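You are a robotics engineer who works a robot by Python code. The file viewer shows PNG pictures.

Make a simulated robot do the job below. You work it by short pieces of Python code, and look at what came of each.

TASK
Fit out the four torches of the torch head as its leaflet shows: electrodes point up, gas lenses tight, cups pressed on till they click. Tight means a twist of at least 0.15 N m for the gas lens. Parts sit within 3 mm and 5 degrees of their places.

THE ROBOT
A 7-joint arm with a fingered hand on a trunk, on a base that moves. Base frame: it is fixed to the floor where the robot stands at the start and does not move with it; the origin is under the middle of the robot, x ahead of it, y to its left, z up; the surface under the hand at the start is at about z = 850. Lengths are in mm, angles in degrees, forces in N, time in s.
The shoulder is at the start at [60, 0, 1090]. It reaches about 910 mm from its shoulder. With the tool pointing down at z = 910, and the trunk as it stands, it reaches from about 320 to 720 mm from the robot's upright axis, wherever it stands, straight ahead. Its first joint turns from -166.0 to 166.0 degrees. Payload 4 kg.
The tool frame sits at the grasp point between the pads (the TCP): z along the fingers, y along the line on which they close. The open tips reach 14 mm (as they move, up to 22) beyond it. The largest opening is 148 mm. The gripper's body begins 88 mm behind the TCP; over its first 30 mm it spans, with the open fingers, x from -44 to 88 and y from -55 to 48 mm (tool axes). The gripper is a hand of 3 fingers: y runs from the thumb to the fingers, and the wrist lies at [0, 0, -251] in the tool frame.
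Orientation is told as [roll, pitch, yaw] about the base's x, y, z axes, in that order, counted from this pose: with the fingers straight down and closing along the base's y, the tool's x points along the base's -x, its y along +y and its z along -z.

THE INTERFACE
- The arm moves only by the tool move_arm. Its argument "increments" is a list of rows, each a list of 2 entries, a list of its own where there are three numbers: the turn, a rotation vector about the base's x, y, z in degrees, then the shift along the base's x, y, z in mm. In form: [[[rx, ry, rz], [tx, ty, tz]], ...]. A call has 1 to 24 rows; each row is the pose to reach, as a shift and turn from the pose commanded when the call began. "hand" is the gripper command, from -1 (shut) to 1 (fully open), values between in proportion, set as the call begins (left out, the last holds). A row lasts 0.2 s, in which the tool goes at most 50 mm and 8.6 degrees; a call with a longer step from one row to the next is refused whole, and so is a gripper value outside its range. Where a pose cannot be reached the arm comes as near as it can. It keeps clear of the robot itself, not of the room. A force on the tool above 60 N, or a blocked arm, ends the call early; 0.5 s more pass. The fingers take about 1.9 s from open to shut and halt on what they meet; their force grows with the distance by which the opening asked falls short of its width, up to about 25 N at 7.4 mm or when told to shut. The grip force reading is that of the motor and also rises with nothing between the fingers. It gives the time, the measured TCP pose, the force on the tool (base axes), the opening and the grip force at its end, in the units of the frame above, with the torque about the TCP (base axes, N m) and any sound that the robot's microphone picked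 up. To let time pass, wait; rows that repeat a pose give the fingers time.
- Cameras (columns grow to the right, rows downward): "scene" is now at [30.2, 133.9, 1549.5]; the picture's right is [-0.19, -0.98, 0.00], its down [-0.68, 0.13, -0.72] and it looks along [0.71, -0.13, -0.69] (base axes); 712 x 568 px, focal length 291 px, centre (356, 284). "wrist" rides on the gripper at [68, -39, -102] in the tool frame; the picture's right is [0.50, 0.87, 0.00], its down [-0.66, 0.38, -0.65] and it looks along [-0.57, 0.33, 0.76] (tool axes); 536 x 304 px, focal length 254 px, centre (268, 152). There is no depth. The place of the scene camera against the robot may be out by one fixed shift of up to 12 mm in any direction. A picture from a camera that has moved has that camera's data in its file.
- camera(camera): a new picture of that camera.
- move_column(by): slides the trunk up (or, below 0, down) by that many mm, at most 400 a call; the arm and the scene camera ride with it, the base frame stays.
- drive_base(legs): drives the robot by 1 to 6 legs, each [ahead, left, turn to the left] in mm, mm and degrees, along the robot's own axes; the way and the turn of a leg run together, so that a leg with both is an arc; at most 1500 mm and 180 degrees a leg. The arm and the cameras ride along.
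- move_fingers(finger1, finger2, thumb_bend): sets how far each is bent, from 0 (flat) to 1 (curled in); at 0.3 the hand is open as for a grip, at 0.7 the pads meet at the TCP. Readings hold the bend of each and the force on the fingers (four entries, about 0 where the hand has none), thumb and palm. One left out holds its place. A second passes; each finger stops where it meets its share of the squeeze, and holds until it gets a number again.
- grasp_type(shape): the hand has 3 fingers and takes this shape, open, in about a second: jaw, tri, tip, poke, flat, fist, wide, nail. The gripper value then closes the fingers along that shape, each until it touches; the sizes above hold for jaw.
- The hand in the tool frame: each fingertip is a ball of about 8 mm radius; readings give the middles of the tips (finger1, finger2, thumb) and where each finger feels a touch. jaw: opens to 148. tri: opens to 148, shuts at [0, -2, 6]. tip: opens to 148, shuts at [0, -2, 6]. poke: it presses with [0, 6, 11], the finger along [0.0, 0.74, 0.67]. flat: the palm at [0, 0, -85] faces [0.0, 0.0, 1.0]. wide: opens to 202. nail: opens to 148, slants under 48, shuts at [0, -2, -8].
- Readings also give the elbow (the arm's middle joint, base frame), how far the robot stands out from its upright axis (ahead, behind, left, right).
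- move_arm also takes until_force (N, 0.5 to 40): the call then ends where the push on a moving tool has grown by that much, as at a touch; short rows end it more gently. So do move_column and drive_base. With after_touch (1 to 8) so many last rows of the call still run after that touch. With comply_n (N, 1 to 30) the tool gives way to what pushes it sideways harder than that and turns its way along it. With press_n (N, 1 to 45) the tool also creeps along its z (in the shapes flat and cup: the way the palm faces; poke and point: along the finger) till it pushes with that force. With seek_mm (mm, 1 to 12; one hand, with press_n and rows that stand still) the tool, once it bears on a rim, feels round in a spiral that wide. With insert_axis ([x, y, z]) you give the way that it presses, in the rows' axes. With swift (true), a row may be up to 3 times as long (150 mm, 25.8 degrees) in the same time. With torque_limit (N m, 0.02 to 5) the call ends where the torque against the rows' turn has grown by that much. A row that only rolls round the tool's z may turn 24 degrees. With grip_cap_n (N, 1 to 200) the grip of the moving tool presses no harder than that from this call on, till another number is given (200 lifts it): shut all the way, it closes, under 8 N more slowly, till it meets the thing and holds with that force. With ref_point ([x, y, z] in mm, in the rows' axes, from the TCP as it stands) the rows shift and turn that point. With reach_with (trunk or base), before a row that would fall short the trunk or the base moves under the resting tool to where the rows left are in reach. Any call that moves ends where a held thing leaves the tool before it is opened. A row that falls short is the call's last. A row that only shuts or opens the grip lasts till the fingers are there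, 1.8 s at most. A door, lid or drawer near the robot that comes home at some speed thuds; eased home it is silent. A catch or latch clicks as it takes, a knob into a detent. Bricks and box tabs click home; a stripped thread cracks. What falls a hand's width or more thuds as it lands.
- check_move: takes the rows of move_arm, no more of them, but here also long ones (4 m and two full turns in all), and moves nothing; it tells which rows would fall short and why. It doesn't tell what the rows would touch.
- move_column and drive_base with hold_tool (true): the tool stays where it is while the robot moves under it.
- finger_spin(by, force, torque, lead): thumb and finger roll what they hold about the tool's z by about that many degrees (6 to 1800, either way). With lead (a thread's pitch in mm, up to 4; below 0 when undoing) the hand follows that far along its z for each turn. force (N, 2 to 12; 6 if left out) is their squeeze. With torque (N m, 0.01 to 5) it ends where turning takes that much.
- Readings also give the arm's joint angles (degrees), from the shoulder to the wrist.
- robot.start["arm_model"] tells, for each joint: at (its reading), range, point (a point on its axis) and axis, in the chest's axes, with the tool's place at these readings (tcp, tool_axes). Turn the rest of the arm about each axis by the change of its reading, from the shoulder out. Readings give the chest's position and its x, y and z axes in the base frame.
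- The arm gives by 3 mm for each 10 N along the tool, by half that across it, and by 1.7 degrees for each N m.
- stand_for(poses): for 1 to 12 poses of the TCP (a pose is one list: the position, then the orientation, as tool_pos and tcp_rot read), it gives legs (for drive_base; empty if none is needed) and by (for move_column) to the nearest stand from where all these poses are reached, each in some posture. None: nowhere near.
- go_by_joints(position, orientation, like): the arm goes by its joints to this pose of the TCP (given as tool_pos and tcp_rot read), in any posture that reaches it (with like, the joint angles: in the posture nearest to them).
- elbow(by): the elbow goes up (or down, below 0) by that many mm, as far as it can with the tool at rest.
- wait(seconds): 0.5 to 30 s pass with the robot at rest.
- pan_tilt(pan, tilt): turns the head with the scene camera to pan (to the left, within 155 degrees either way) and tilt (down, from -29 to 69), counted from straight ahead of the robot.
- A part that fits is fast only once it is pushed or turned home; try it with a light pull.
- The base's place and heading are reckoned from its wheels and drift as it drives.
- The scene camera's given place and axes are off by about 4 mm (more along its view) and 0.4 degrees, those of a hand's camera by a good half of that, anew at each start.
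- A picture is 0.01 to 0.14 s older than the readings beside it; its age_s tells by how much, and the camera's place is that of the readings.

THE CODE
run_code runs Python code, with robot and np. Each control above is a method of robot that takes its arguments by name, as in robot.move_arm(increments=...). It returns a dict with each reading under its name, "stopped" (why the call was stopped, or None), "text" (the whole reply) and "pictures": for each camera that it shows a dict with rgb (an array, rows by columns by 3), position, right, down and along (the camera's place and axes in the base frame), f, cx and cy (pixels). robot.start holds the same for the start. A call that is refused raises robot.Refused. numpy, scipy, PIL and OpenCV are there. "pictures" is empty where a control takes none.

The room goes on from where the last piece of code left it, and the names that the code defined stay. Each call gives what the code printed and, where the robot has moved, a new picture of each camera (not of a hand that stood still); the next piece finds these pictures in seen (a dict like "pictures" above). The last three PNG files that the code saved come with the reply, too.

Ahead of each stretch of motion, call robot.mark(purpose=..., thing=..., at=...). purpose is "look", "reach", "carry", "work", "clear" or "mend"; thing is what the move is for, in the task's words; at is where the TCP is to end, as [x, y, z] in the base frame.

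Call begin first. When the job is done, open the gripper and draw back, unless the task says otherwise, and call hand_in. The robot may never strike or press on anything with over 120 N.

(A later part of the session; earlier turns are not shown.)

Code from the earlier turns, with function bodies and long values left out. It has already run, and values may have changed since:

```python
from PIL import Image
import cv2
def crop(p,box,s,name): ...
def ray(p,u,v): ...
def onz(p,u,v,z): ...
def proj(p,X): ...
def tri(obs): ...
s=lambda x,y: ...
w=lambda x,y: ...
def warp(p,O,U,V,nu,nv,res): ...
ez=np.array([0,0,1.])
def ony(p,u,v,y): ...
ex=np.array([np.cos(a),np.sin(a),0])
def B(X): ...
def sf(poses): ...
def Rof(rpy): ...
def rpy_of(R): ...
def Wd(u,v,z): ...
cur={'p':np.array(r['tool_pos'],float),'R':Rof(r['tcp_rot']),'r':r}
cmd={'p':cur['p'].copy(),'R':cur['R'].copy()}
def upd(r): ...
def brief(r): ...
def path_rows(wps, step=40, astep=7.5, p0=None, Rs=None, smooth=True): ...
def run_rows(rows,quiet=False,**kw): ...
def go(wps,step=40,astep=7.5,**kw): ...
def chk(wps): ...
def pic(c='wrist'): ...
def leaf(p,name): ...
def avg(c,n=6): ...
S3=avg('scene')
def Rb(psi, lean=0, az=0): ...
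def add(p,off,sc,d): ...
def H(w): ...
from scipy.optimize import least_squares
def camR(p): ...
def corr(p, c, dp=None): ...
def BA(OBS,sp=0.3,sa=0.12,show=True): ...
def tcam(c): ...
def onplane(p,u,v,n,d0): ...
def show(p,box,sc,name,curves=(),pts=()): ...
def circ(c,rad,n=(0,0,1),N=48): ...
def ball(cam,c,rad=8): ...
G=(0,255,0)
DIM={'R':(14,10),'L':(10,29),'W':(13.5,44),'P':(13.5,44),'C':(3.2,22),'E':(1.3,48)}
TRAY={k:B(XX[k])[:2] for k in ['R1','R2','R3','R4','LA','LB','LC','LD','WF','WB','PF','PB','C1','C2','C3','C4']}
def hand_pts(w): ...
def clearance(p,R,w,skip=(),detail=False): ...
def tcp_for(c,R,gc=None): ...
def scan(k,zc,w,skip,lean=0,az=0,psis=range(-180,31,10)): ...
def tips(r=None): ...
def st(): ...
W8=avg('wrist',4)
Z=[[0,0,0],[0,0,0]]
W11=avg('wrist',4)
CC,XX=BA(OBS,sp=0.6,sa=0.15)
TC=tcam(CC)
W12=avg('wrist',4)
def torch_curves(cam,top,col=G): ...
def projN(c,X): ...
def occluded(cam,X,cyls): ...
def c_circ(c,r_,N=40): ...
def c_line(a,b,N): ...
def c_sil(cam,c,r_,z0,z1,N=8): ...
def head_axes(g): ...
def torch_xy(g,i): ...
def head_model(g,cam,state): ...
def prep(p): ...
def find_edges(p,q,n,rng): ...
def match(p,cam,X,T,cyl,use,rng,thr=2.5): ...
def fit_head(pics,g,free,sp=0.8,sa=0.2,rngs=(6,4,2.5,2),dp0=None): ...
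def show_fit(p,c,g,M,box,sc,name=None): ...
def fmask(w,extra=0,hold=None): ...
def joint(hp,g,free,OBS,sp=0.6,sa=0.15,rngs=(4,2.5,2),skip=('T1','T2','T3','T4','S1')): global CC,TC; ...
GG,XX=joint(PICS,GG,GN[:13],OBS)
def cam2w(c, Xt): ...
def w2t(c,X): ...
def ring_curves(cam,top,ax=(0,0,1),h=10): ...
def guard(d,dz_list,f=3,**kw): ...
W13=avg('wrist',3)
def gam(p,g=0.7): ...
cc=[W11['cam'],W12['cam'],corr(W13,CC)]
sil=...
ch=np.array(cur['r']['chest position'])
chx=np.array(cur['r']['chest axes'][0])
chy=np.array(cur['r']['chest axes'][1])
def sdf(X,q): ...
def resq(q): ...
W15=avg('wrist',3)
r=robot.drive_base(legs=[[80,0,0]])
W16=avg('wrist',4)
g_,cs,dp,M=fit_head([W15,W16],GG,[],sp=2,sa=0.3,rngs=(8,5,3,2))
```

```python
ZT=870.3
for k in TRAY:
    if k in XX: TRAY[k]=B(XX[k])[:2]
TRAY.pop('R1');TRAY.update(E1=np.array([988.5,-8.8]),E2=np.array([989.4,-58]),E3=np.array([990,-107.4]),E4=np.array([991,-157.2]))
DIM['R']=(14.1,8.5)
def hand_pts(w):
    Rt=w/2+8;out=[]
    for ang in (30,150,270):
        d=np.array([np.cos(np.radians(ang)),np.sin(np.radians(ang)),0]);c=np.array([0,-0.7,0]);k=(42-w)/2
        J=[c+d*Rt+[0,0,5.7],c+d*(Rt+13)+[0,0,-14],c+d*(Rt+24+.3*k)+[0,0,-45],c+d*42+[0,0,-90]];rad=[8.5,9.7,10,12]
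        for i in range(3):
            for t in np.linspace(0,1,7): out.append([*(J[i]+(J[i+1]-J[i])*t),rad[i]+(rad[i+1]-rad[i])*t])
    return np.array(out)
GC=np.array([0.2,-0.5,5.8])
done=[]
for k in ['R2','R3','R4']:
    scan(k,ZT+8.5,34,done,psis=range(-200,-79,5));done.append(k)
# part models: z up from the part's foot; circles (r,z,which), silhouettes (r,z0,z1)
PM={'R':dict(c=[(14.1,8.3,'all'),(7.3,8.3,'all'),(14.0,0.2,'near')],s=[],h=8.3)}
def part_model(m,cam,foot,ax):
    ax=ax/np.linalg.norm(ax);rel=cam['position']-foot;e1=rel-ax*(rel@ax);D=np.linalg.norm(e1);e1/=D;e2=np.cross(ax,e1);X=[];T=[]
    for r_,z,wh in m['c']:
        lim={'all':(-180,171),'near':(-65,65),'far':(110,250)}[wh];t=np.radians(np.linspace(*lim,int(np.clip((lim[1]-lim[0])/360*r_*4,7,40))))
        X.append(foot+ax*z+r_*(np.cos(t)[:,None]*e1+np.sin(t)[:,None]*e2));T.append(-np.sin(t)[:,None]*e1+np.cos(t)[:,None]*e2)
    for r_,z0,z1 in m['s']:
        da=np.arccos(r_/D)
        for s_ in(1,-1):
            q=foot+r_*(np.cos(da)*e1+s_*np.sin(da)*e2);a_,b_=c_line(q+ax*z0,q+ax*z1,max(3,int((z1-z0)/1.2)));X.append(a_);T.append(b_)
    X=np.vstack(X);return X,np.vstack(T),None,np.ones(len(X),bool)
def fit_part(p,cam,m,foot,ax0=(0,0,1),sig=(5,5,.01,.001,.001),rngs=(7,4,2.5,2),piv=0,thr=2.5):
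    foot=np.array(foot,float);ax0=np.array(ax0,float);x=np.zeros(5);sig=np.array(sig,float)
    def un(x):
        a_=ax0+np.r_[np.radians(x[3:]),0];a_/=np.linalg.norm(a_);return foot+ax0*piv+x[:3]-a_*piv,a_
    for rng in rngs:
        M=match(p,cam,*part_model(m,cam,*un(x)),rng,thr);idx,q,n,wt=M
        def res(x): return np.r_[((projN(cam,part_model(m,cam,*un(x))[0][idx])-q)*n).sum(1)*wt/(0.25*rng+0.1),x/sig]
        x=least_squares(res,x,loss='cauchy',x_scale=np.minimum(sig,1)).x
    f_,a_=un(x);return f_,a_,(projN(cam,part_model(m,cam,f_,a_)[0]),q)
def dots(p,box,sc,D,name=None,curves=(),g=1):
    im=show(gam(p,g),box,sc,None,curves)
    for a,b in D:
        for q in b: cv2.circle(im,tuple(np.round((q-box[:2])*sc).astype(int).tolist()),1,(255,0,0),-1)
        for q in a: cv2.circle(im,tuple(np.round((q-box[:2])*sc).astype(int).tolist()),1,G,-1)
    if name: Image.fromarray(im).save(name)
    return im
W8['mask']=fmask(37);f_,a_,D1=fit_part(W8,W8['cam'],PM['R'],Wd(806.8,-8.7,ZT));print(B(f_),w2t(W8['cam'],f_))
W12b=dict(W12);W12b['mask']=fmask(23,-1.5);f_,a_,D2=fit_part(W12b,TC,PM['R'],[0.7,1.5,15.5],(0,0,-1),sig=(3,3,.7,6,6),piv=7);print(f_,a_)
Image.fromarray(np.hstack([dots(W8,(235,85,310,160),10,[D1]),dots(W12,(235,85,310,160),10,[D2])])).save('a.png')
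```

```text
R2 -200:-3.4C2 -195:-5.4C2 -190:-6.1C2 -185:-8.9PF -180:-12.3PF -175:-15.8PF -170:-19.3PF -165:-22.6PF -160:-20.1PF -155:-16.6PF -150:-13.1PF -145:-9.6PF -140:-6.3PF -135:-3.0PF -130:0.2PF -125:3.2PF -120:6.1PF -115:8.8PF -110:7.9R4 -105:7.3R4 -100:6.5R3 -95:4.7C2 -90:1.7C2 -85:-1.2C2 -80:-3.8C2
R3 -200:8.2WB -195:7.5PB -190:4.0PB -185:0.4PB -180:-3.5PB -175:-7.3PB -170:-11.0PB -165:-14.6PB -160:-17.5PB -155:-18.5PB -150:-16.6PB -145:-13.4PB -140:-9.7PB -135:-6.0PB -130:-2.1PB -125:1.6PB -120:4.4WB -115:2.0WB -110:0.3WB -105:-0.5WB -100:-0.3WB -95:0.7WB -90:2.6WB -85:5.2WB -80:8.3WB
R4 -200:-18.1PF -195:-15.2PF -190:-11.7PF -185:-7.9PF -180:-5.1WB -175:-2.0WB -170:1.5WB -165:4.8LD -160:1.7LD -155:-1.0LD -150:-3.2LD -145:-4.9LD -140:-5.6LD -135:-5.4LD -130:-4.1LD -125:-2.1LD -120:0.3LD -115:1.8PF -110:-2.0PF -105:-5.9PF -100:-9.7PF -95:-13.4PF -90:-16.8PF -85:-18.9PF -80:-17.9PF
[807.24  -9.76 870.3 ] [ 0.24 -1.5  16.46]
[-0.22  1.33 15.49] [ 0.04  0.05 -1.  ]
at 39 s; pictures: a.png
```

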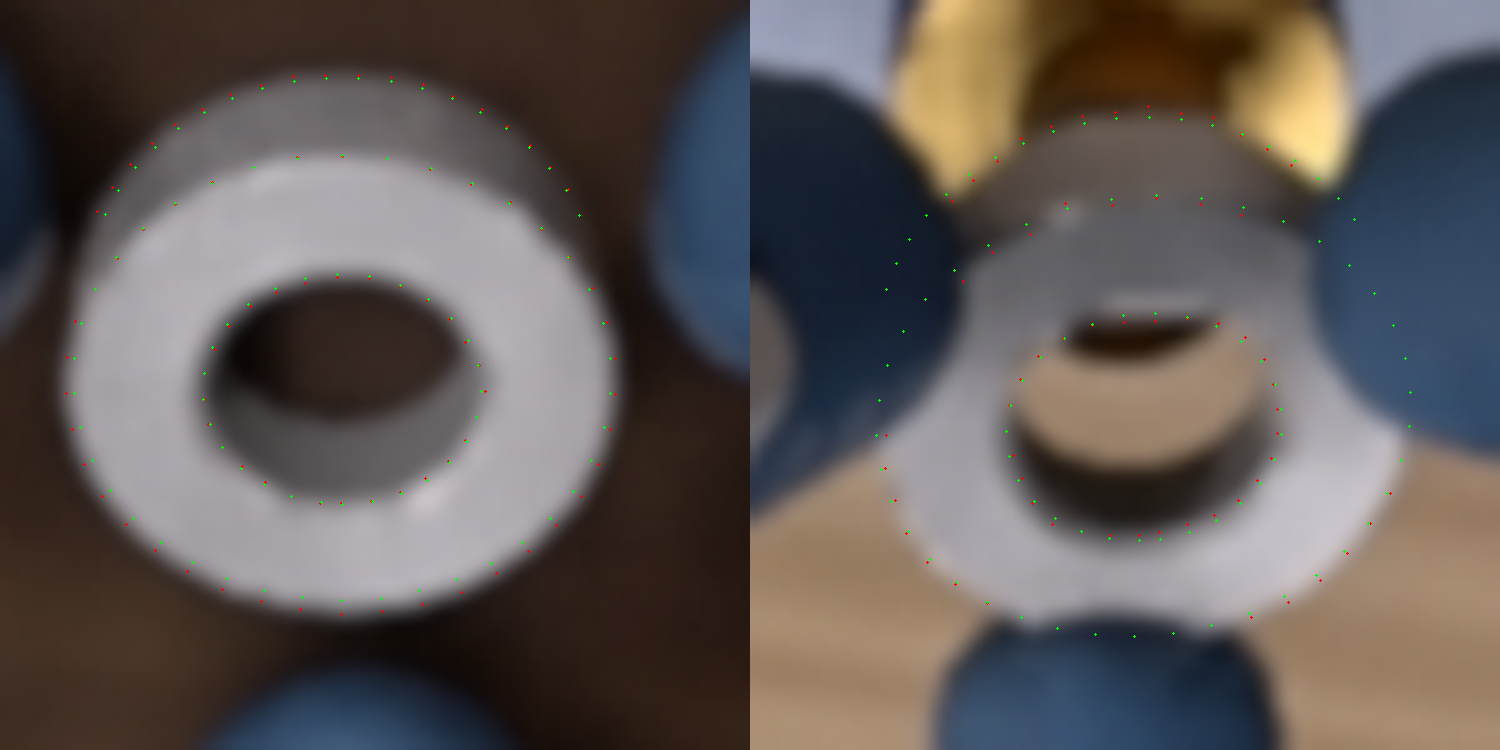

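```python
ZT=871.3
DIM.update(L=(10,28.2),W=(13.5,43.2),P=(13.5,43.2),C=(3.2,21),E=(1.3,47))
PM['R']=dict(c=[(14.2,8.3,'all'),(7.3,8.3,'all'),(14.0,0.2,'near')],s=[],h=8.3)
def look_part(k,w,name='a.png',foot=None,box=(190,40,350,180),**kw):
    p=avg('wrist',4);p['mask']=fmask(w);c=corr(p,CC);p['cam']=c
    f0=Wd(*TRAY[k],ZT) if foot is None else foot
    f_,a_,D=fit_part(p,c,PM[k[0]],f0,**kw)
    dots(p,box,7,[D],name,g=0.8)
    print(k,'seen at',B(f_),'map',TRAY[k],'in tool',w2t(c,f_),'tool by camera',B(cam2w(c,[0,0,0])))
    return p,f_
R=Rb(-113);p=tcp_for(Wd(*TRAY['R2'],ZT+8),R)
robot.mark(purpose="reach",thing="second insulator ring",at=p.tolist())
r=go([(p+[0,0,100]-25*ex,Rb(-125)),(p+[0,0,50],R)],hand=H(34));st()
Wa,fa=look_part('R2',34)
```

```text
t 42.0 pos [874.2, 104.3, 934.1] rot [0.1, -0.1, -102.8] F [0.8, -0.2, 0.1] M [0.04, -0.01, 0.0] w 32.6 gf 0.0 stop None
    joints allow a turn about the tool's z of: [190.0, -230.0]
  bench [879.03 -49.09 934.1 ] cmd [878.83 -48.16 935.1 ] tips [[22.4, 11.9, 6.2], [-21.7, 12.8, 5.9], [-0.3, -25.1, 5.7]] centre [0.1  0.12 5.93] dia 34.4 ff [0.0, 0.1, 0.0, 0.0, 0.1, 0.1] J [-14.9, 48.8, -24.9, 82.8, 23.1, 53.5, 6.4]
R2 seen at [878.23 -47.68 871.3 ] map [878.44 -47.78] in tool [ 0.13 -0.4  63.72] tool by camera [878.55 -47.85 935.02]
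at 42 s; pictures: scene, wrist, a.png
```

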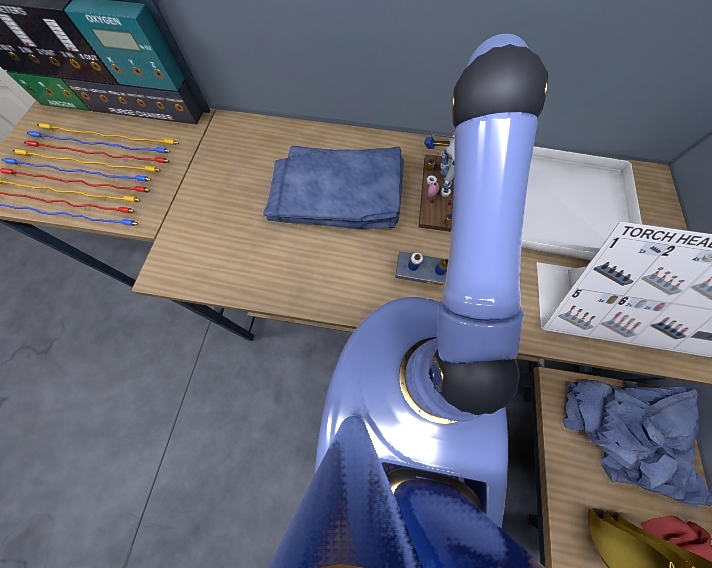

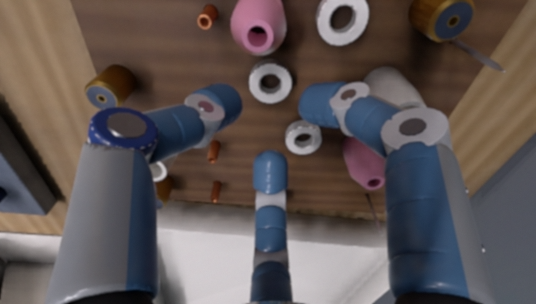

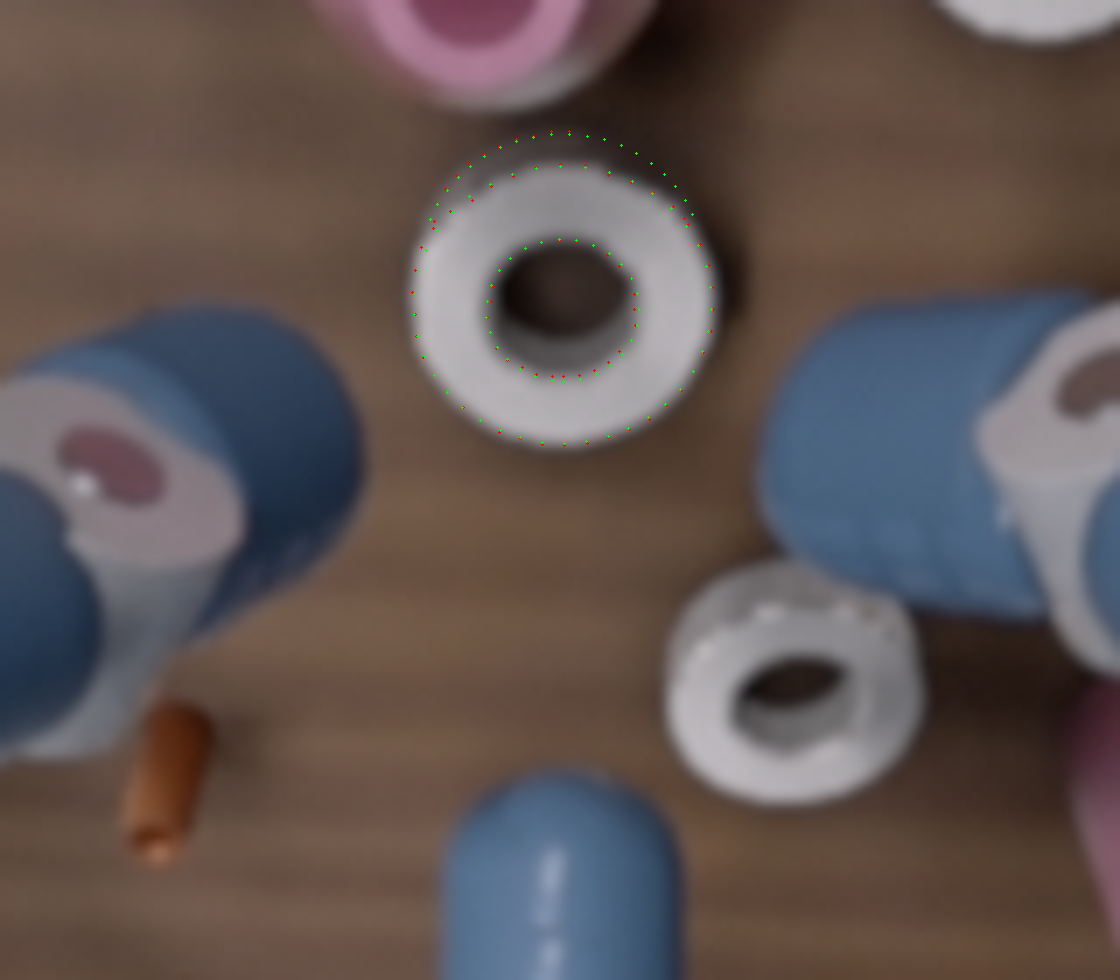

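```python
def pick_ring(name,d=np.zeros(3)):
    h=cmd['p'][2]-884.0
    robot.mark(purpose="reach",thing=name,at=[*(cmd['p']+d)[:2],884.5])
    run_rows([[[0,0,0],(d*min(1,f*3)+[0,0,-(h-6)*f]).tolist()] for f in(.2,.5,.8,1)],quiet=True)
    r=guard(np.zeros(3),[1.5,3,4,5,6,7,8],2.0);st()
    r=run_rows([Z,Z],hand=-1,grip_cap_n=8);st()
    return r
show(Wa,(400,0,536,100),9,'b.png')
r=pick_ring('second insulator ring')
robot.mark(purpose="carry",thing="second insulator ring",at=(torch_xy(GG,1)+ez*928).tolist())
r=run_rows([[[0,0,0],[0,0,z]] for z in (3,10,24,42,60)]);st();Wb=avg('wrist',3)
show(Wb,(190,40,350,180),6,'a.png');
```

```text
t 44.7 pos [873.3, 104.4, 886.0] rot [0.2, 0.0, -102.9] F [-0.9, 0.6, -0.5] M [-0.01, 0.0, 0.03] w 32.7 gf 0.1 stop stopped in row 5: the force on the tool changed by as much as was asked; the commanded pose now lies on the row's line, as far along as the tool got
    joints allow a turn about the tool's z of: [190.0, -230.0]
    stopped in row 5: the force on the tool changed by as much as was asked; the commanded pose now lies on the row's line, as far along as the tool got
  bench [878.16 -48.83 886.  ] cmd [878.83 -48.16 886.  ] tips [[22.4, 11.9, 6.2], [-21.7, 12.8, 5.9], [-0.3, -25.1, 5.7]] centre [0.1  0.12 5.93] dia 34.4 ff [0.0, 0.0, 0.0, 0.0, 0.0, 0.0] J [-14.5, 53.7, -24.3, 83.2, 26.1, 48.6, 4.5]
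t 45.9 pos [873.3, 104.5, 885.9] rot [0.2, 0.0, -102.9] F [-0.1, -0.4, 1.1] M [0.02, 0.05, -0.01] w 24.1 gf 7.9 stop None
    mean force: [-0.06, 0.26, 0.6]
    touch: [[11.8, 5.2, 6.0], [-12.2, 5.1, 5.5], [0.1, -13.7, 6.6]]
    joints allow a turn about the tool's z of: [190.0, -230.0]
  bench [878.18 -48.73 885.9 ] cmd [878.83 -48.16 886.  ] tips [[15.8, 9.2, 5.7], [-16.4, 8.6, 5.1], [-0.3, -20.0, 6.6]] centre [-0.11 -1.06  5.8 ] dia 21.9 ff [6.4, 6.3, 0.0, 0.0, 7.1, 0.0] J [-14.5, 53.8, -24.3, 83.2, 26.1, 48.5, 4.5]
t 47.3 pos [875.4, 104.9, 948.0] rot [0.3, 0.0, -102.9] F [0.1, 0.5, 0.0] M [-0.06, 0.0, -0.01] w 24.1 gf 8.5 stop None
    touch: [[11.8, 5.0, 6.2], [-11.8, 4.9, 6.7], [0.4, -13.6, 8.4]]
    joints allow a turn about the tool's z of: [190.0, -230.0]
  bench [880.32 -48.71 948.  ] cmd [878.83 -48.16 946.  ] tips [[15.6, 9.3, 5.2], [-16.4, 8.6, 5.1], [-0.3, -20.0, 6.6]] centre [-0.18 -1.1   5.63] dia 21.8 ff [6.3, 5.7, 0.1, 0.1, 6.7, 0.0] J [-15.5, 47.8, -26.2, 82.5, 23.4, 55.0, 6.3]
at 47 s; pictures: scene, wrist, b.png, a.png
```

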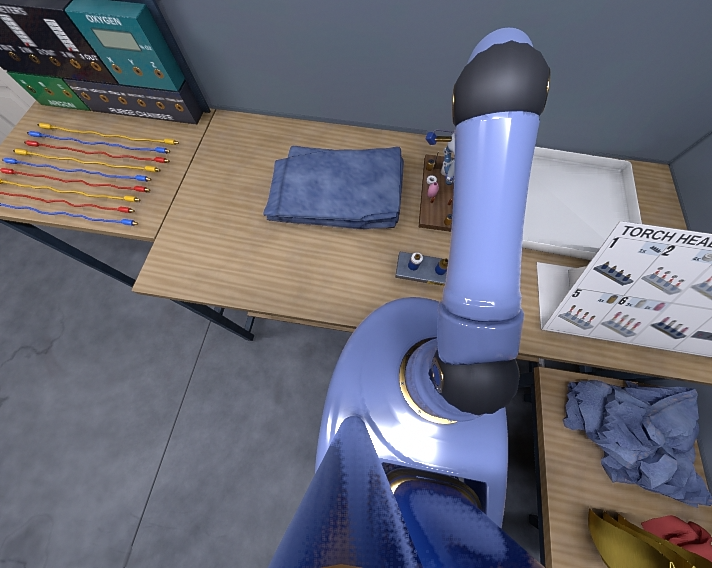

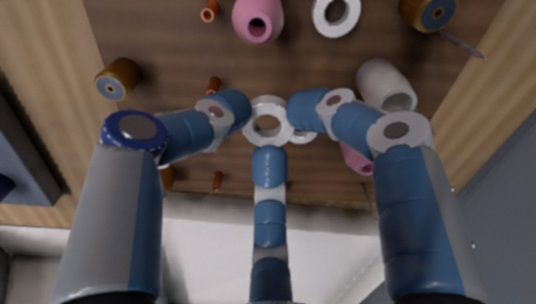

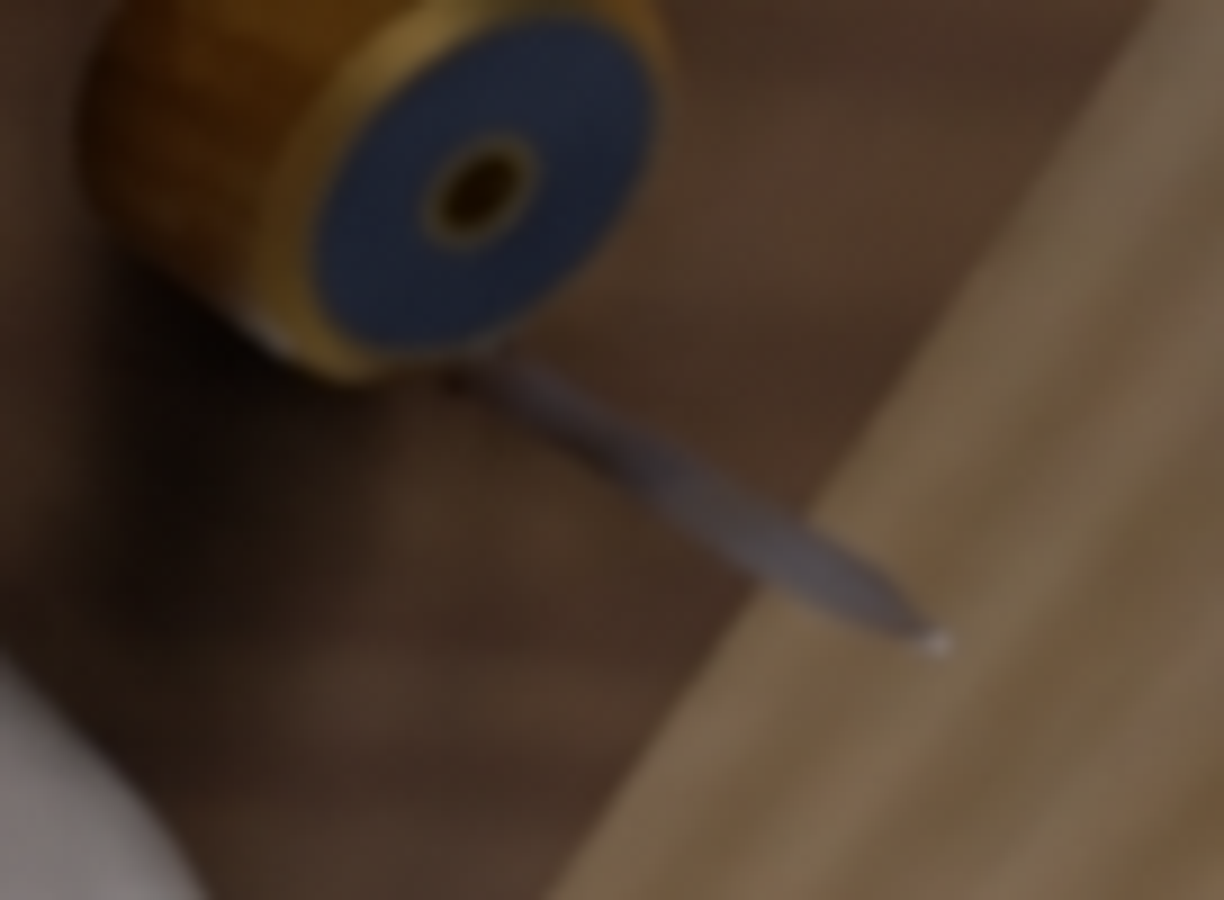

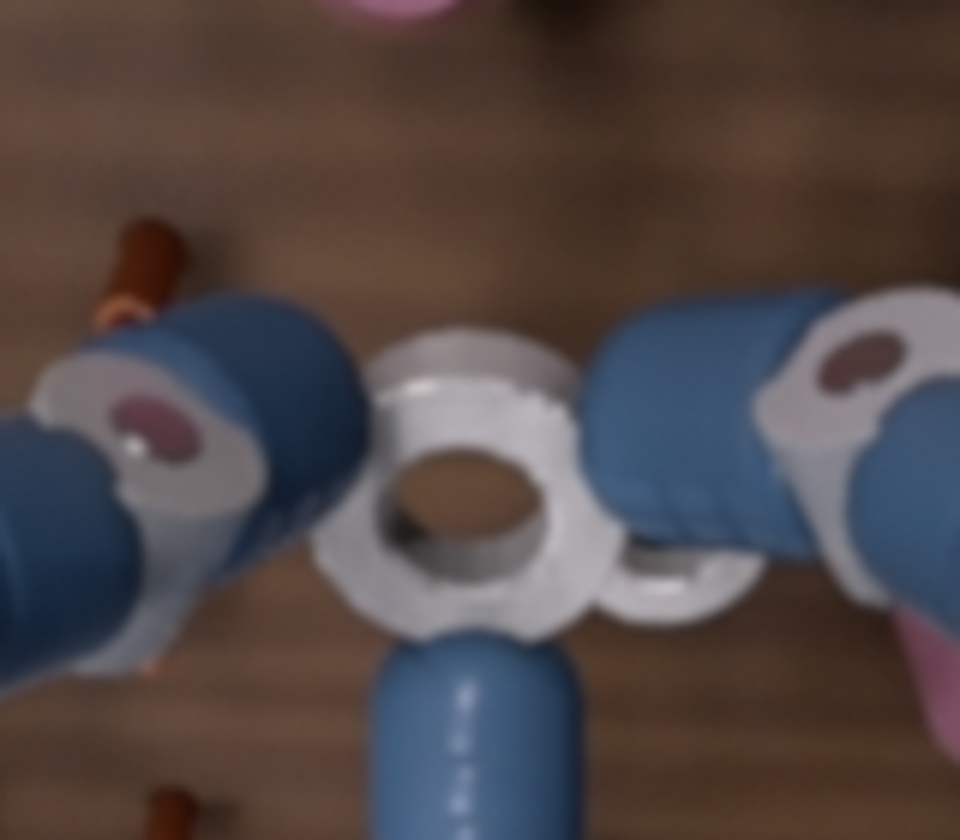

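```python
STATE=[1,0,0,0];GG['hr']=8.3
def Tp(i,z): return torch_xy(GG,i)+ez*z
def look_head(w,hold,n=5):
    p=avg('wrist',n);p['state']=list(STATE);p['mask']=fmask(w,0,hold)
    g_,cs,dp,M=fit_head([p],GG,[],sp=1.2,sa=0.15,rngs=(6,4,2.5,2));p['cam']=cs[0];p['dp']=dp[0];p['M']=M[0]
    X=head_model(GG,cs[0],p['state'])[0][M[0][0]];p['D']=(projN(cs[0],X),M[0][1])
    print('head fit dp',dp[0],'n',len(X),'tool',B(cam2w(cs[0],[0,0,0])))
    return p
def inhand(p,m,w,foot,sig,piv,ax=(0,0,-1),**kw):
    q=dict(p);q['mask']=fmask(w,-1.5);return fit_part(q,TC,m,foot,ax,sig=sig,piv=piv,**kw)
def ring_over(i):
    p=look_head(23,[((0,0,10),17)])
    f_,a_,D=inhand(p,PM['R'],23,[0,0,15],(3,3,.7,6,6),7)
    fw=cam2w(p['cam'],f_);tw=cam2w(p['cam'],f_+a_*8);d=Tp(i,0)-(0.7*fw+0.3*tw);d[2]=0
    print('foot in tool',f_,a_,'foot',B(fw),'top',B(tw),'torch',B(Tp(i,GG['zt'])),'shift',B(d))
    dots(p,(130,0,536,190),3,[p['D']],'b.png');dots(p,(220,55,320,160),9,[p['D'],D],'a.png')
    return p,d,fw
Wb['mask']=fmask(23,-1.5);f_,a_,D=fit_part(Wb,TC,PM['R'],[0,0,15],(0,0,-1),sig=(3,3,.7,6,6),piv=7);print(f_,a_)
R=Rb(-160);p=tcp_for(Tp(1,938),R,f_)
robot.mark(purpose="carry",thing="second insulator ring",at=(p-[0,0,26]).tolist())
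r=go([(cmd['p']-60*ex+[0,0,22],Rb(-122)),(p+[0,0,22]+15*ex,R),(p,R)]);st()
Wc,d,fw=ring_over(1)
```

```text
[-0.4  -1.67 14.9 ] [-0.03 -0.05 -1.  ]
t 48.8 pos [765.8, 85.9, 969.5] rot [0.3, 0.1, -122.3] F [-0.2, 1.0, 0.1] M [0.02, -0.07, 0.02] w 8.7 gf 0.2 stop stopped in row 6: the held thing left the tool; the commanded pose is now the measured one
    joints allow a turn about the tool's z of: [180.0, -260.0]
    stopped in row 6: the held thing left the tool; the commanded pose is now the measured one
  bench [769.08 -48.38 969.5 ] cmd [769.08 -48.38 969.5 ] tips [[9.5, 4.6, 5.5], [-10.8, 5.8, 6.6], [0.0, -13.3, 6.2]] centre [-1.03 -1.28  6.1 ] dia 8.1 ff [0.0, 0.0, 0.0, 0.0, 0.0, 0.0] J [-24.9, 31.0, -32.7, 110.5, 23.1, 44.7, 21.6]
head fit dp [-1.45  0.38  1.25  0.17 -0.07  0.17] n 159 tool [768.24 -47.58 972.37]
foot in tool [ 2.85 -1.36 14.76] [-0.    0.24 -0.97] foot [769.25 -44.58 957.62] top [770.59 -45.84 965.4 ] torch [623.   -50.24 931.97] shift [-146.66   -5.29    0.  ]
at 49 s; pictures: scene, wrist, b.png, a.png
```

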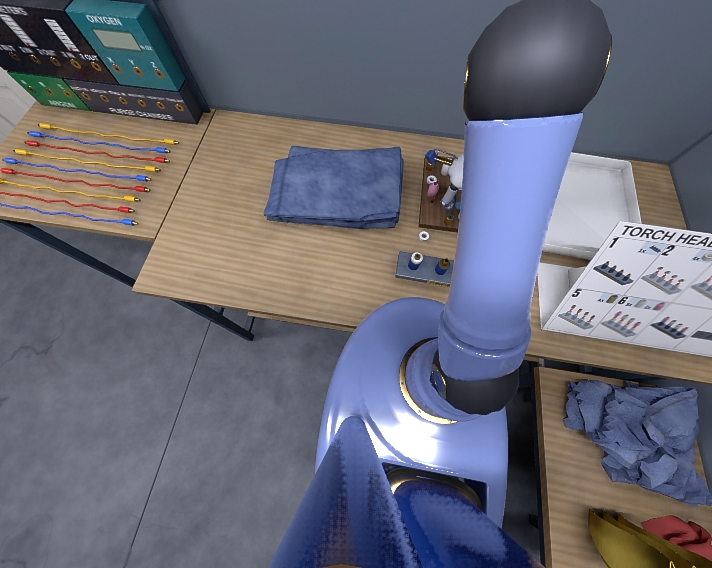

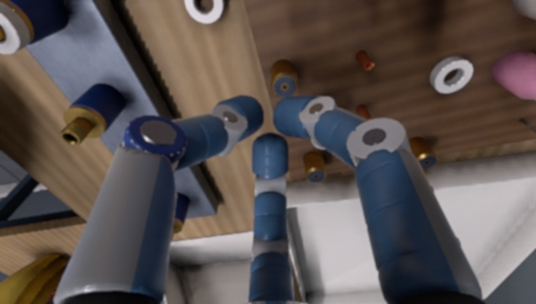

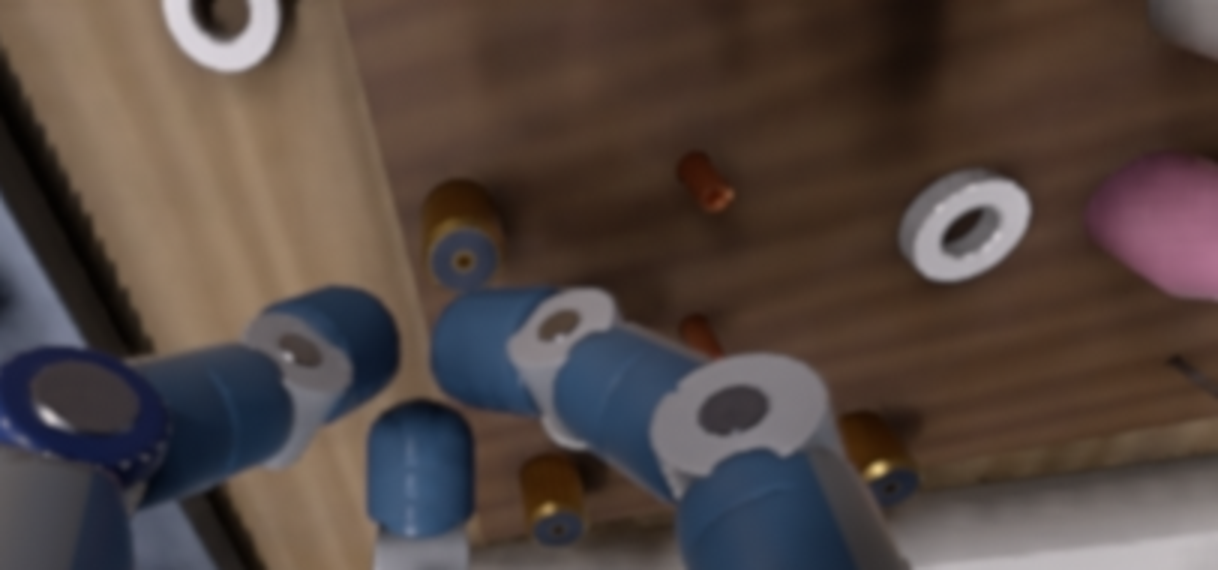

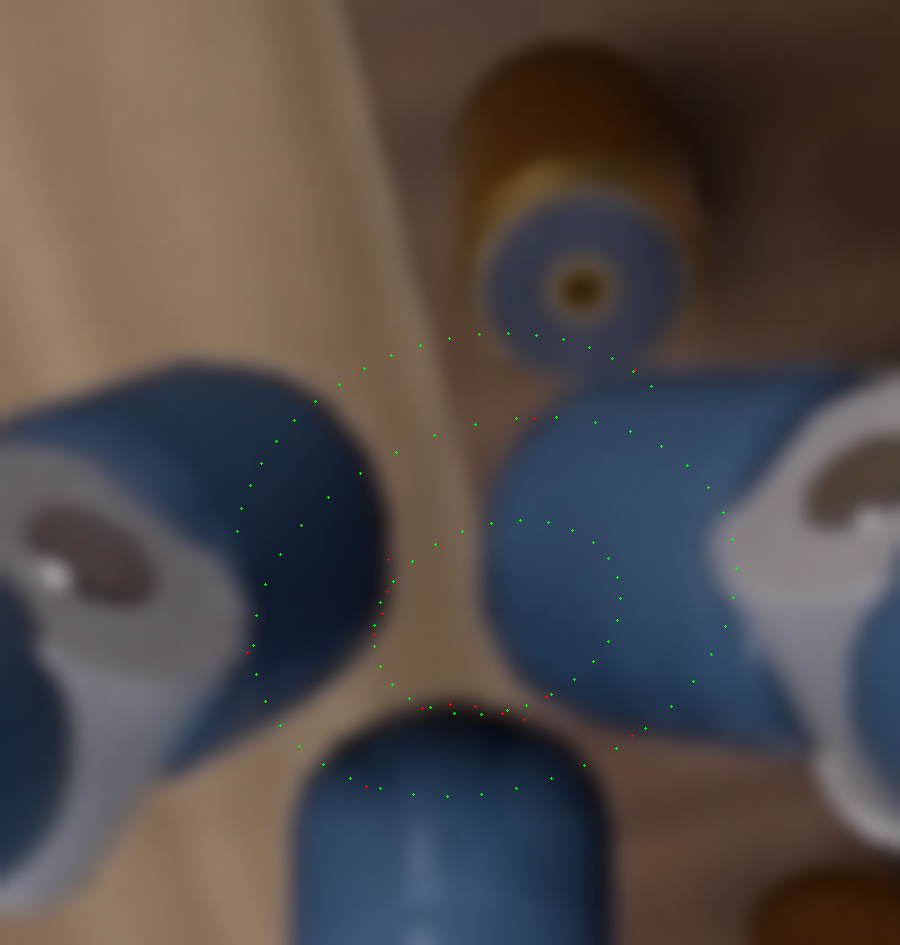

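```python
c=corr(Wc,CC);Wc['mask']=fmask(8)
X=onz(c,130+222/3,13/3,859.6);print('ring',B(X))
f_,a_,D=fit_part(Wc,c,PM['R'],[X[0],X[1],851.3]);print(B(f_));fallen=f_
for k,(u,v),z in(('LA',(220+581/9,55+289/9),899.5),('LB',(130+558/3,527/3),899.5),('LC',(130+893/3,488/3),899.5),('R3',(130+970/3,230/3),879.7),('C3',(130+716/3,197/3),892.2)):
    print(k,B(onz(c,u,v,z)),TRAY[k])
print('tray front',B(onz(c,130+350/3,30/3,ZT)),B(onz(c,130+415/3,280/3,ZT)))
S4=avg('scene',4);show(S4,(390,135,480,290),7,'a.png');dots(Wc,(130,0,536,190),3,[D],'b.png');
```

```text
ring [730.05  -2.15 859.6 ]
[730.08  -1.14 851.3 ]
LA [778.14 -60.25 899.5 ] [776.74 -60.94]
LB [ 792.21 -160.89  899.5 ] [ 790.55 -162.49]
LC [ 897.29 -166.32  899.5 ] [ 895.38 -166.77]
R3 [912.13 -90.86 879.7 ] [910.85 -92.06]
C3 [840.9  -60.52 892.2 ] [ 841.07 -111.52]
tray front [761.17 -10.31 871.3 ] [762.27 -77.39 871.3 ]
at 49 s; pictures: a.png, b.png
```

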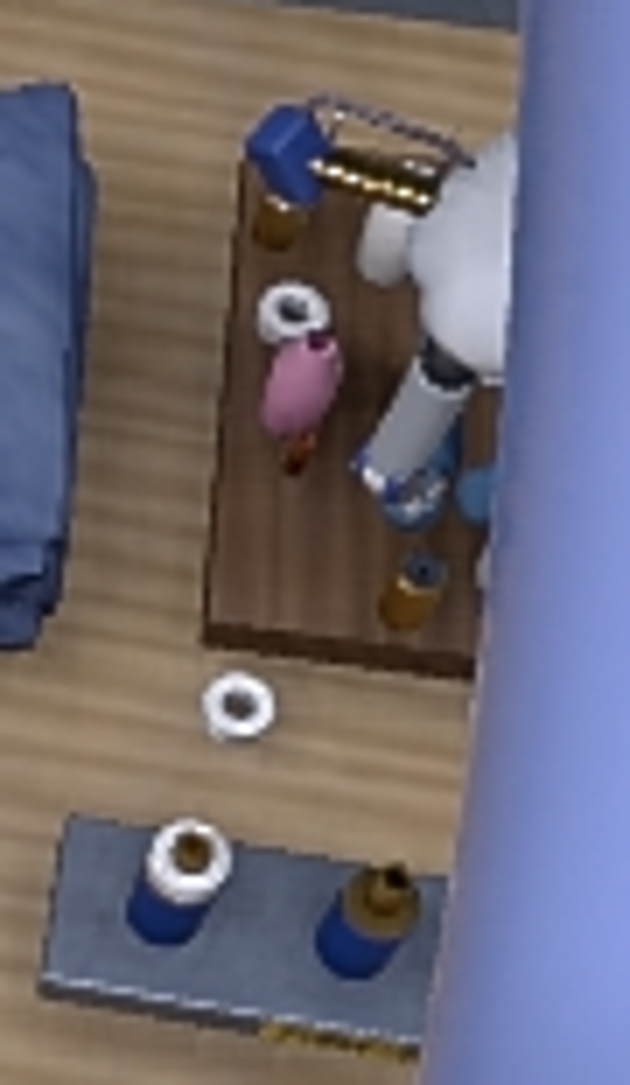

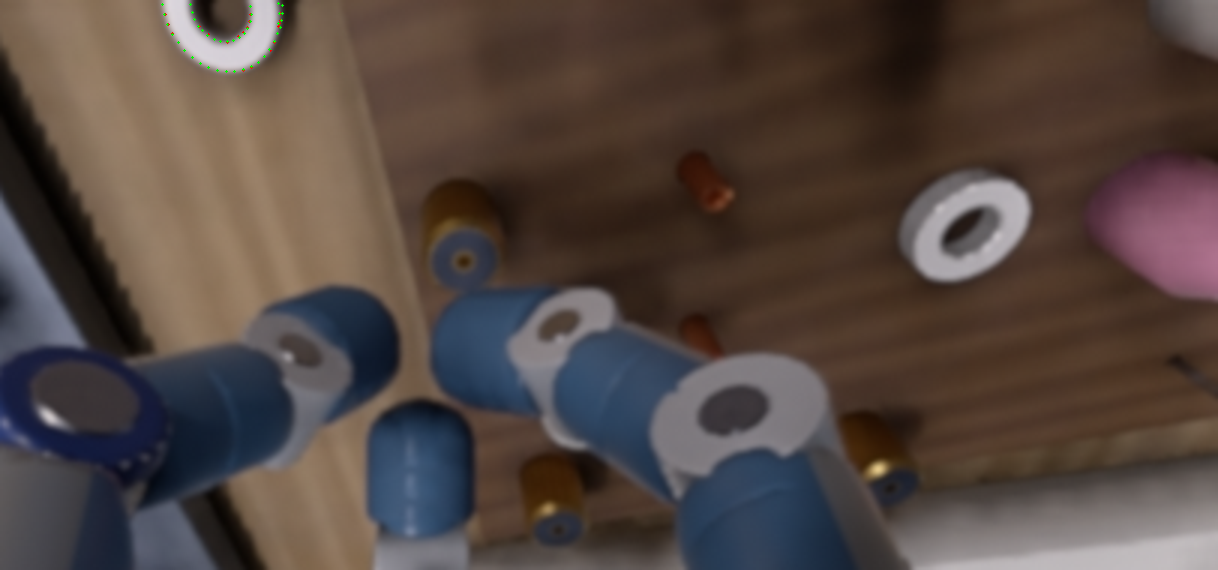

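```python
TRAY['R2']=B(fallen)[:2];ZB=851.3
cmd['p']=cam2w(c,[0,0,0])*0.5+cur['p']*0.5
R=Rb(-97);p=tcp_for(Wd(*TRAY['R2'],ZB+8),R)
robot.mark(purpose="mend",thing="second insulator ring, dropped on the bench",at=p.tolist())
r=go([(p+[0,0,60],R),(p+[0,0,30],R)],hand=H(34),step=25);st()
Wa,fa=look_part('R2',34,foot=fallen)
```

```text
t 50.8 pos [718.8, 125.7, 894.9] rot [-0.1, -0.2, -87.1] F [0.8, -0.4, 0.2] M [0.0, -0.03, -0.01] w 35.3 gf 0.2 stop None
    joints allow a turn about the tool's z of: [220.0, -240.0]
  bench [729.71  -1.03 894.9 ] cmd [730.55  -1.4  895.1 ] tips [[21.7, 12.4, 6.5], [-20.5, 12.4, 5.6], [0.5, -24.9, 5.0]] centre [ 0.6  -0.28  5.7 ] dia 33.2 ff [0.1, 0.0, 0.0, 0.1, 0.0, 0.1] J [-20.9, 34.4, -18.2, 119.6, 21.0, 29.1, -5.7]
R2 seen at [729.56  -1.37 851.3 ] map [730.08  -1.14] in tool [-0.99 -1.18 43.87] tool by camera [730.88  -0.43 895.16]
at 51 s; pictures: scene, wrist, a.png
```

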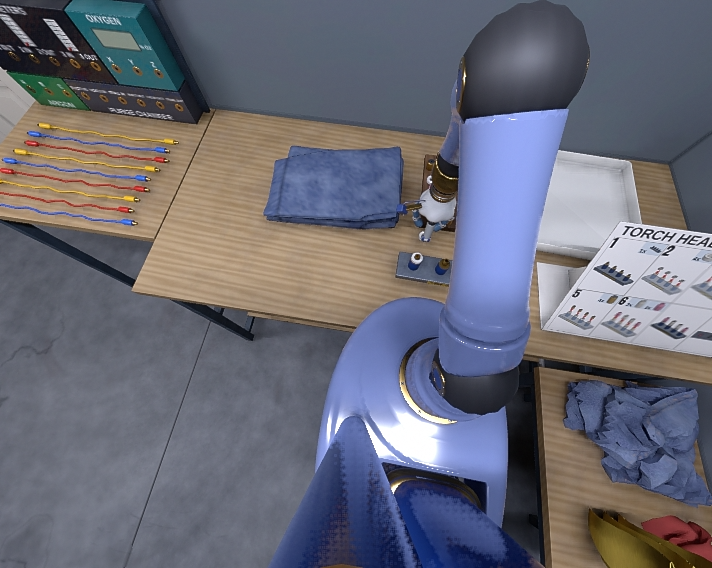

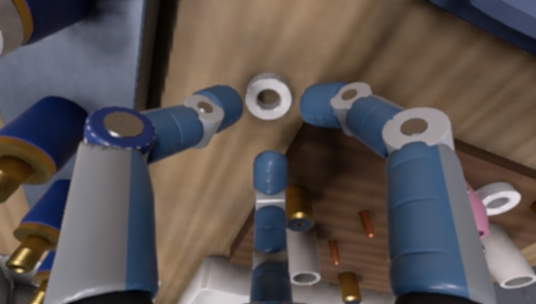

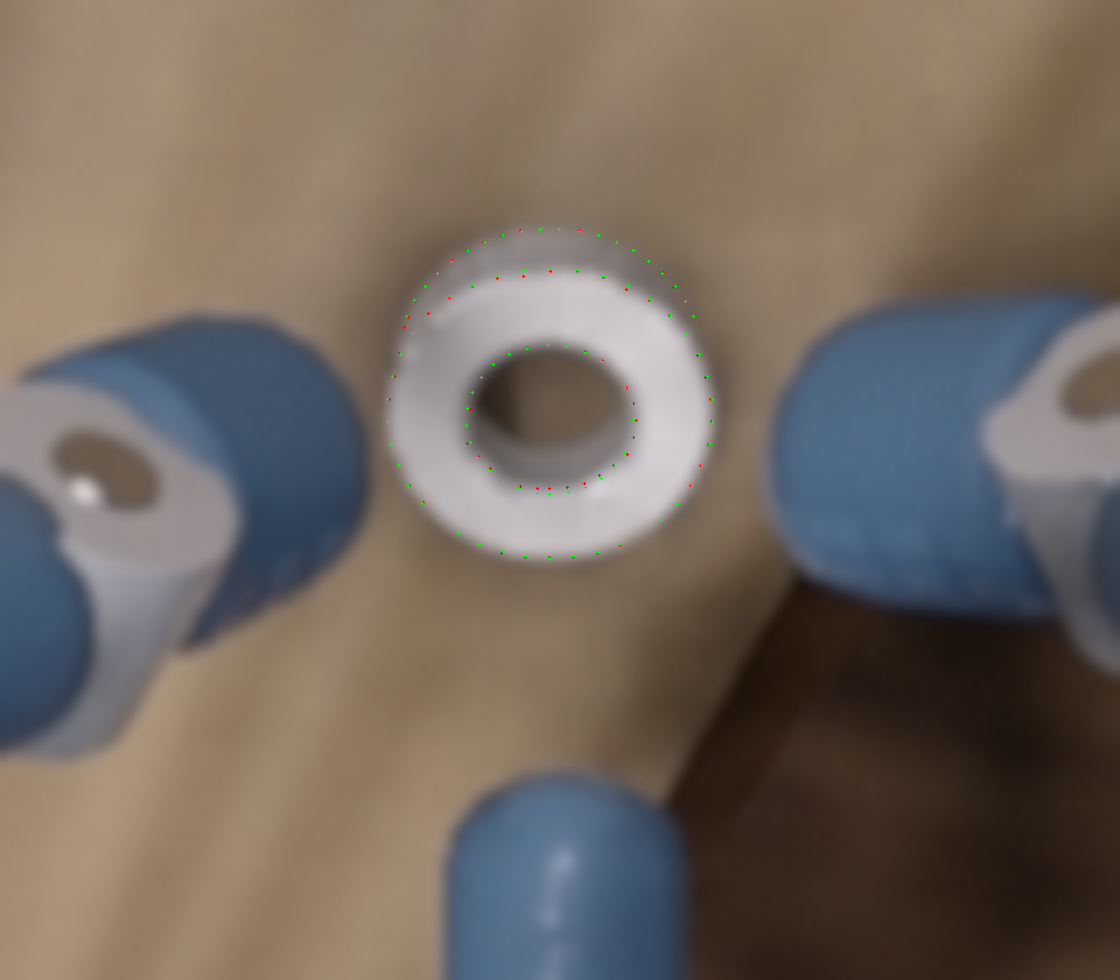

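```python
def tool_shift(p,X):
    t=w2t(p['cam'],X)-GC;t[2]=0;return cmd['R']@t
d=tool_shift(Wa,fa)
robot.mark(purpose="mend",thing="second insulator ring, dropped on the bench",at=[*(cmd['p']+d)[:2],864])
run_rows([[[0,0,0],(d+[0,0,-z]).tolist()] for z in(6,15,22,26)],quiet=True)
c0=cmd['p'].copy();R_=cmd['R'].copy()
r=run_rows([Z]*6,press_n=7);st();cmd['p'][:2]=c0[:2];cmd['R']=R_
Wb=avg('wrist',3);show(Wb,(190,40,350,180),6,'a.png');
```

```text
t 53.3 pos [718.6, 123.5, 865.9] rot [0.0, -0.1, -87.1] F [-0.2, 2.2, 7.2] M [0.02, 0.03, -0.03] w 34.3 gf 0.1 stop None
    mean force: [-0.15, 0.13, 4.39]
    touch: [[20.5, 12.1, 15.6], [-20.3, 12.4, 15.0], [-0.7, -26.5, 15.5]]
    joints allow a turn about the tool's z of: [220.0, -240.0]
  bench [729.13  -3.16 865.9 ] cmd [729.13  -3.16 865.9 ] tips [[22.1, 10.8, 6.5], [-20.5, 12.4, 5.6], [0.3, -23.8, 5.6]] centre [0.38 0.32 5.9 ] dia 32.2 ff [2.5, 1.4, 0.0, 0.0, 2.9, 0.0] J [-18.3, 38.5, -15.4, 119.3, 22.9, 25.0, -7.7]
at 53 s; pictures: scene, wrist, a.png
```

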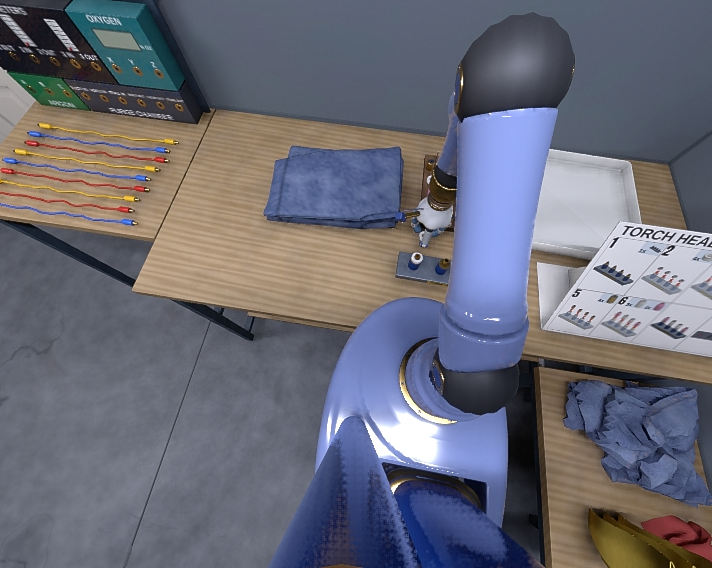

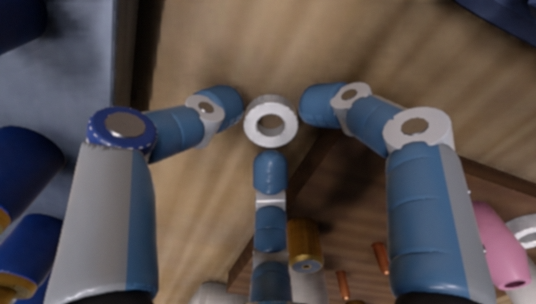

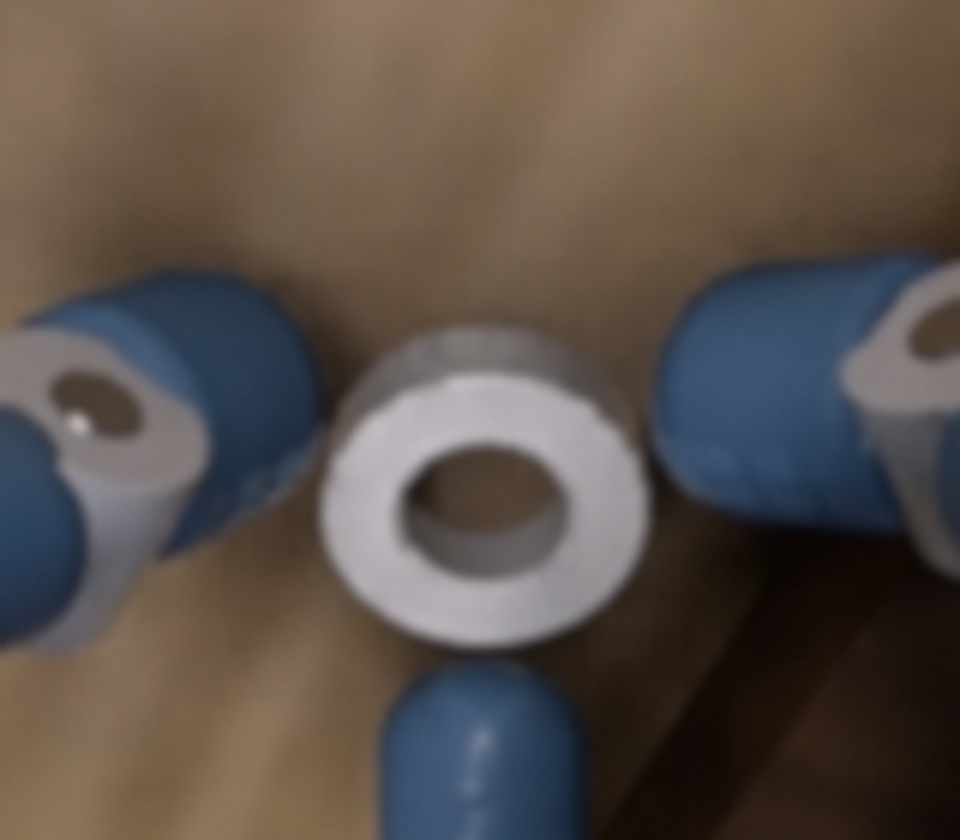

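```python
def keepxy(f):
    c0=cmd['p'].copy();R_=cmd['R'].copy();r=f();cmd['p']=np.r_[c0[:2],cur['p'][2]];cmd['R']=R_;return r
r=keepxy(lambda:run_rows([Z]*3,hand=-1,grip_cap_n=6,press_n=7));st()
def ring_inhand(p):
    q=dict(p);q['mask']=fmask(23,-1.5)
    f_,a_,D=fit_part(q,TC,PM['R'],[0,0,15],(0,0,-1),sig=(3,3,1,6,6),piv=7);print('in hand',f_,a_);return f_,a_,D
Wb=avg('wrist',3);f1,a1,D1=ring_inhand(Wb)
robot.mark(purpose="mend",thing="second insulator ring, dropped on the bench",at=(cur['p']+[0,0,25]).tolist())
r=run_rows([[[0,0,0],[0,0,z]] for z in (4,10,18,26)]);st();Wc=avg('wrist',3);f_,a_,D2=ring_inhand(Wc)
Image.fromarray(np.hstack([dots(Wb,(235,85,310,160),10,[D1]),dots(Wc,(235,85,310,160),10,[D2])])).save('a.png')
```

```text
t 54.4 pos [718.9, 123.2, 865.9] rot [0.1, 0.0, -87.2] F [-1.5, 0.6, 4.5] M [0.07, 0.03, 0.0] w 23.9 gf 6.1 stop None
    mean force: [-0.77, 0.74, 6.76]
    touch: [[14.2, 8.2, 10.3], [-10.3, 8.0, 5.9], [1.1, -15.8, 8.5]]
    joints allow a turn about the tool's z of: [220.0, -240.0]
  bench [729.37  -3.51 865.9 ] cmd [729.73  -2.5  865.9 ] tips [[15.8, 9.8, 6.4], [-17.1, 9.5, 5.3], [0.1, -18.5, 5.9]] centre [-0.57  0.37  5.87] dia 21.8 ff [7.8, 4.1, 0.0, 0.0, 6.0, 0.0] J [-18.2, 38.5, -15.3, 119.3, 22.9, 24.9, -7.8]
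in hand [ 1.11 -0.76 14.69] [-0.01  0.01 -1.  ]
t 55.7 pos [718.2, 122.2, 887.6] rot [0.0, -0.1, -87.2] F [-0.5, 0.7, 0.3] M [-0.01, 0.01, 0.03] w 23.4 gf 6.0 stop None
    touch: [[12.7, 7.1, 6.8], [-9.7, 7.5, 5.4], [0.7, -13.0, 5.5]]
    joints allow a turn about the tool's z of: [220.0, -240.0]
  bench [728.51  -4.37 887.6 ] cmd [729.73  -2.5  891.9 ] tips [[15.8, 9.8, 6.4], [-17.1, 9.5, 5.3], [0.9, -18.4, 4.3]] centre [-0.57  0.41  5.33] dia 21.7 ff [5.7, 4.6, 0.0, 0.0, 4.9, 0.0] J [-19.8, 35.1, -17.3, 119.8, 21.2, 28.0, -6.3]
in hand [ 1.14 -0.2  14.73] [-0.    0.01 -1.  ]
at 56 s; pictures: scene, wrist, a.png
```

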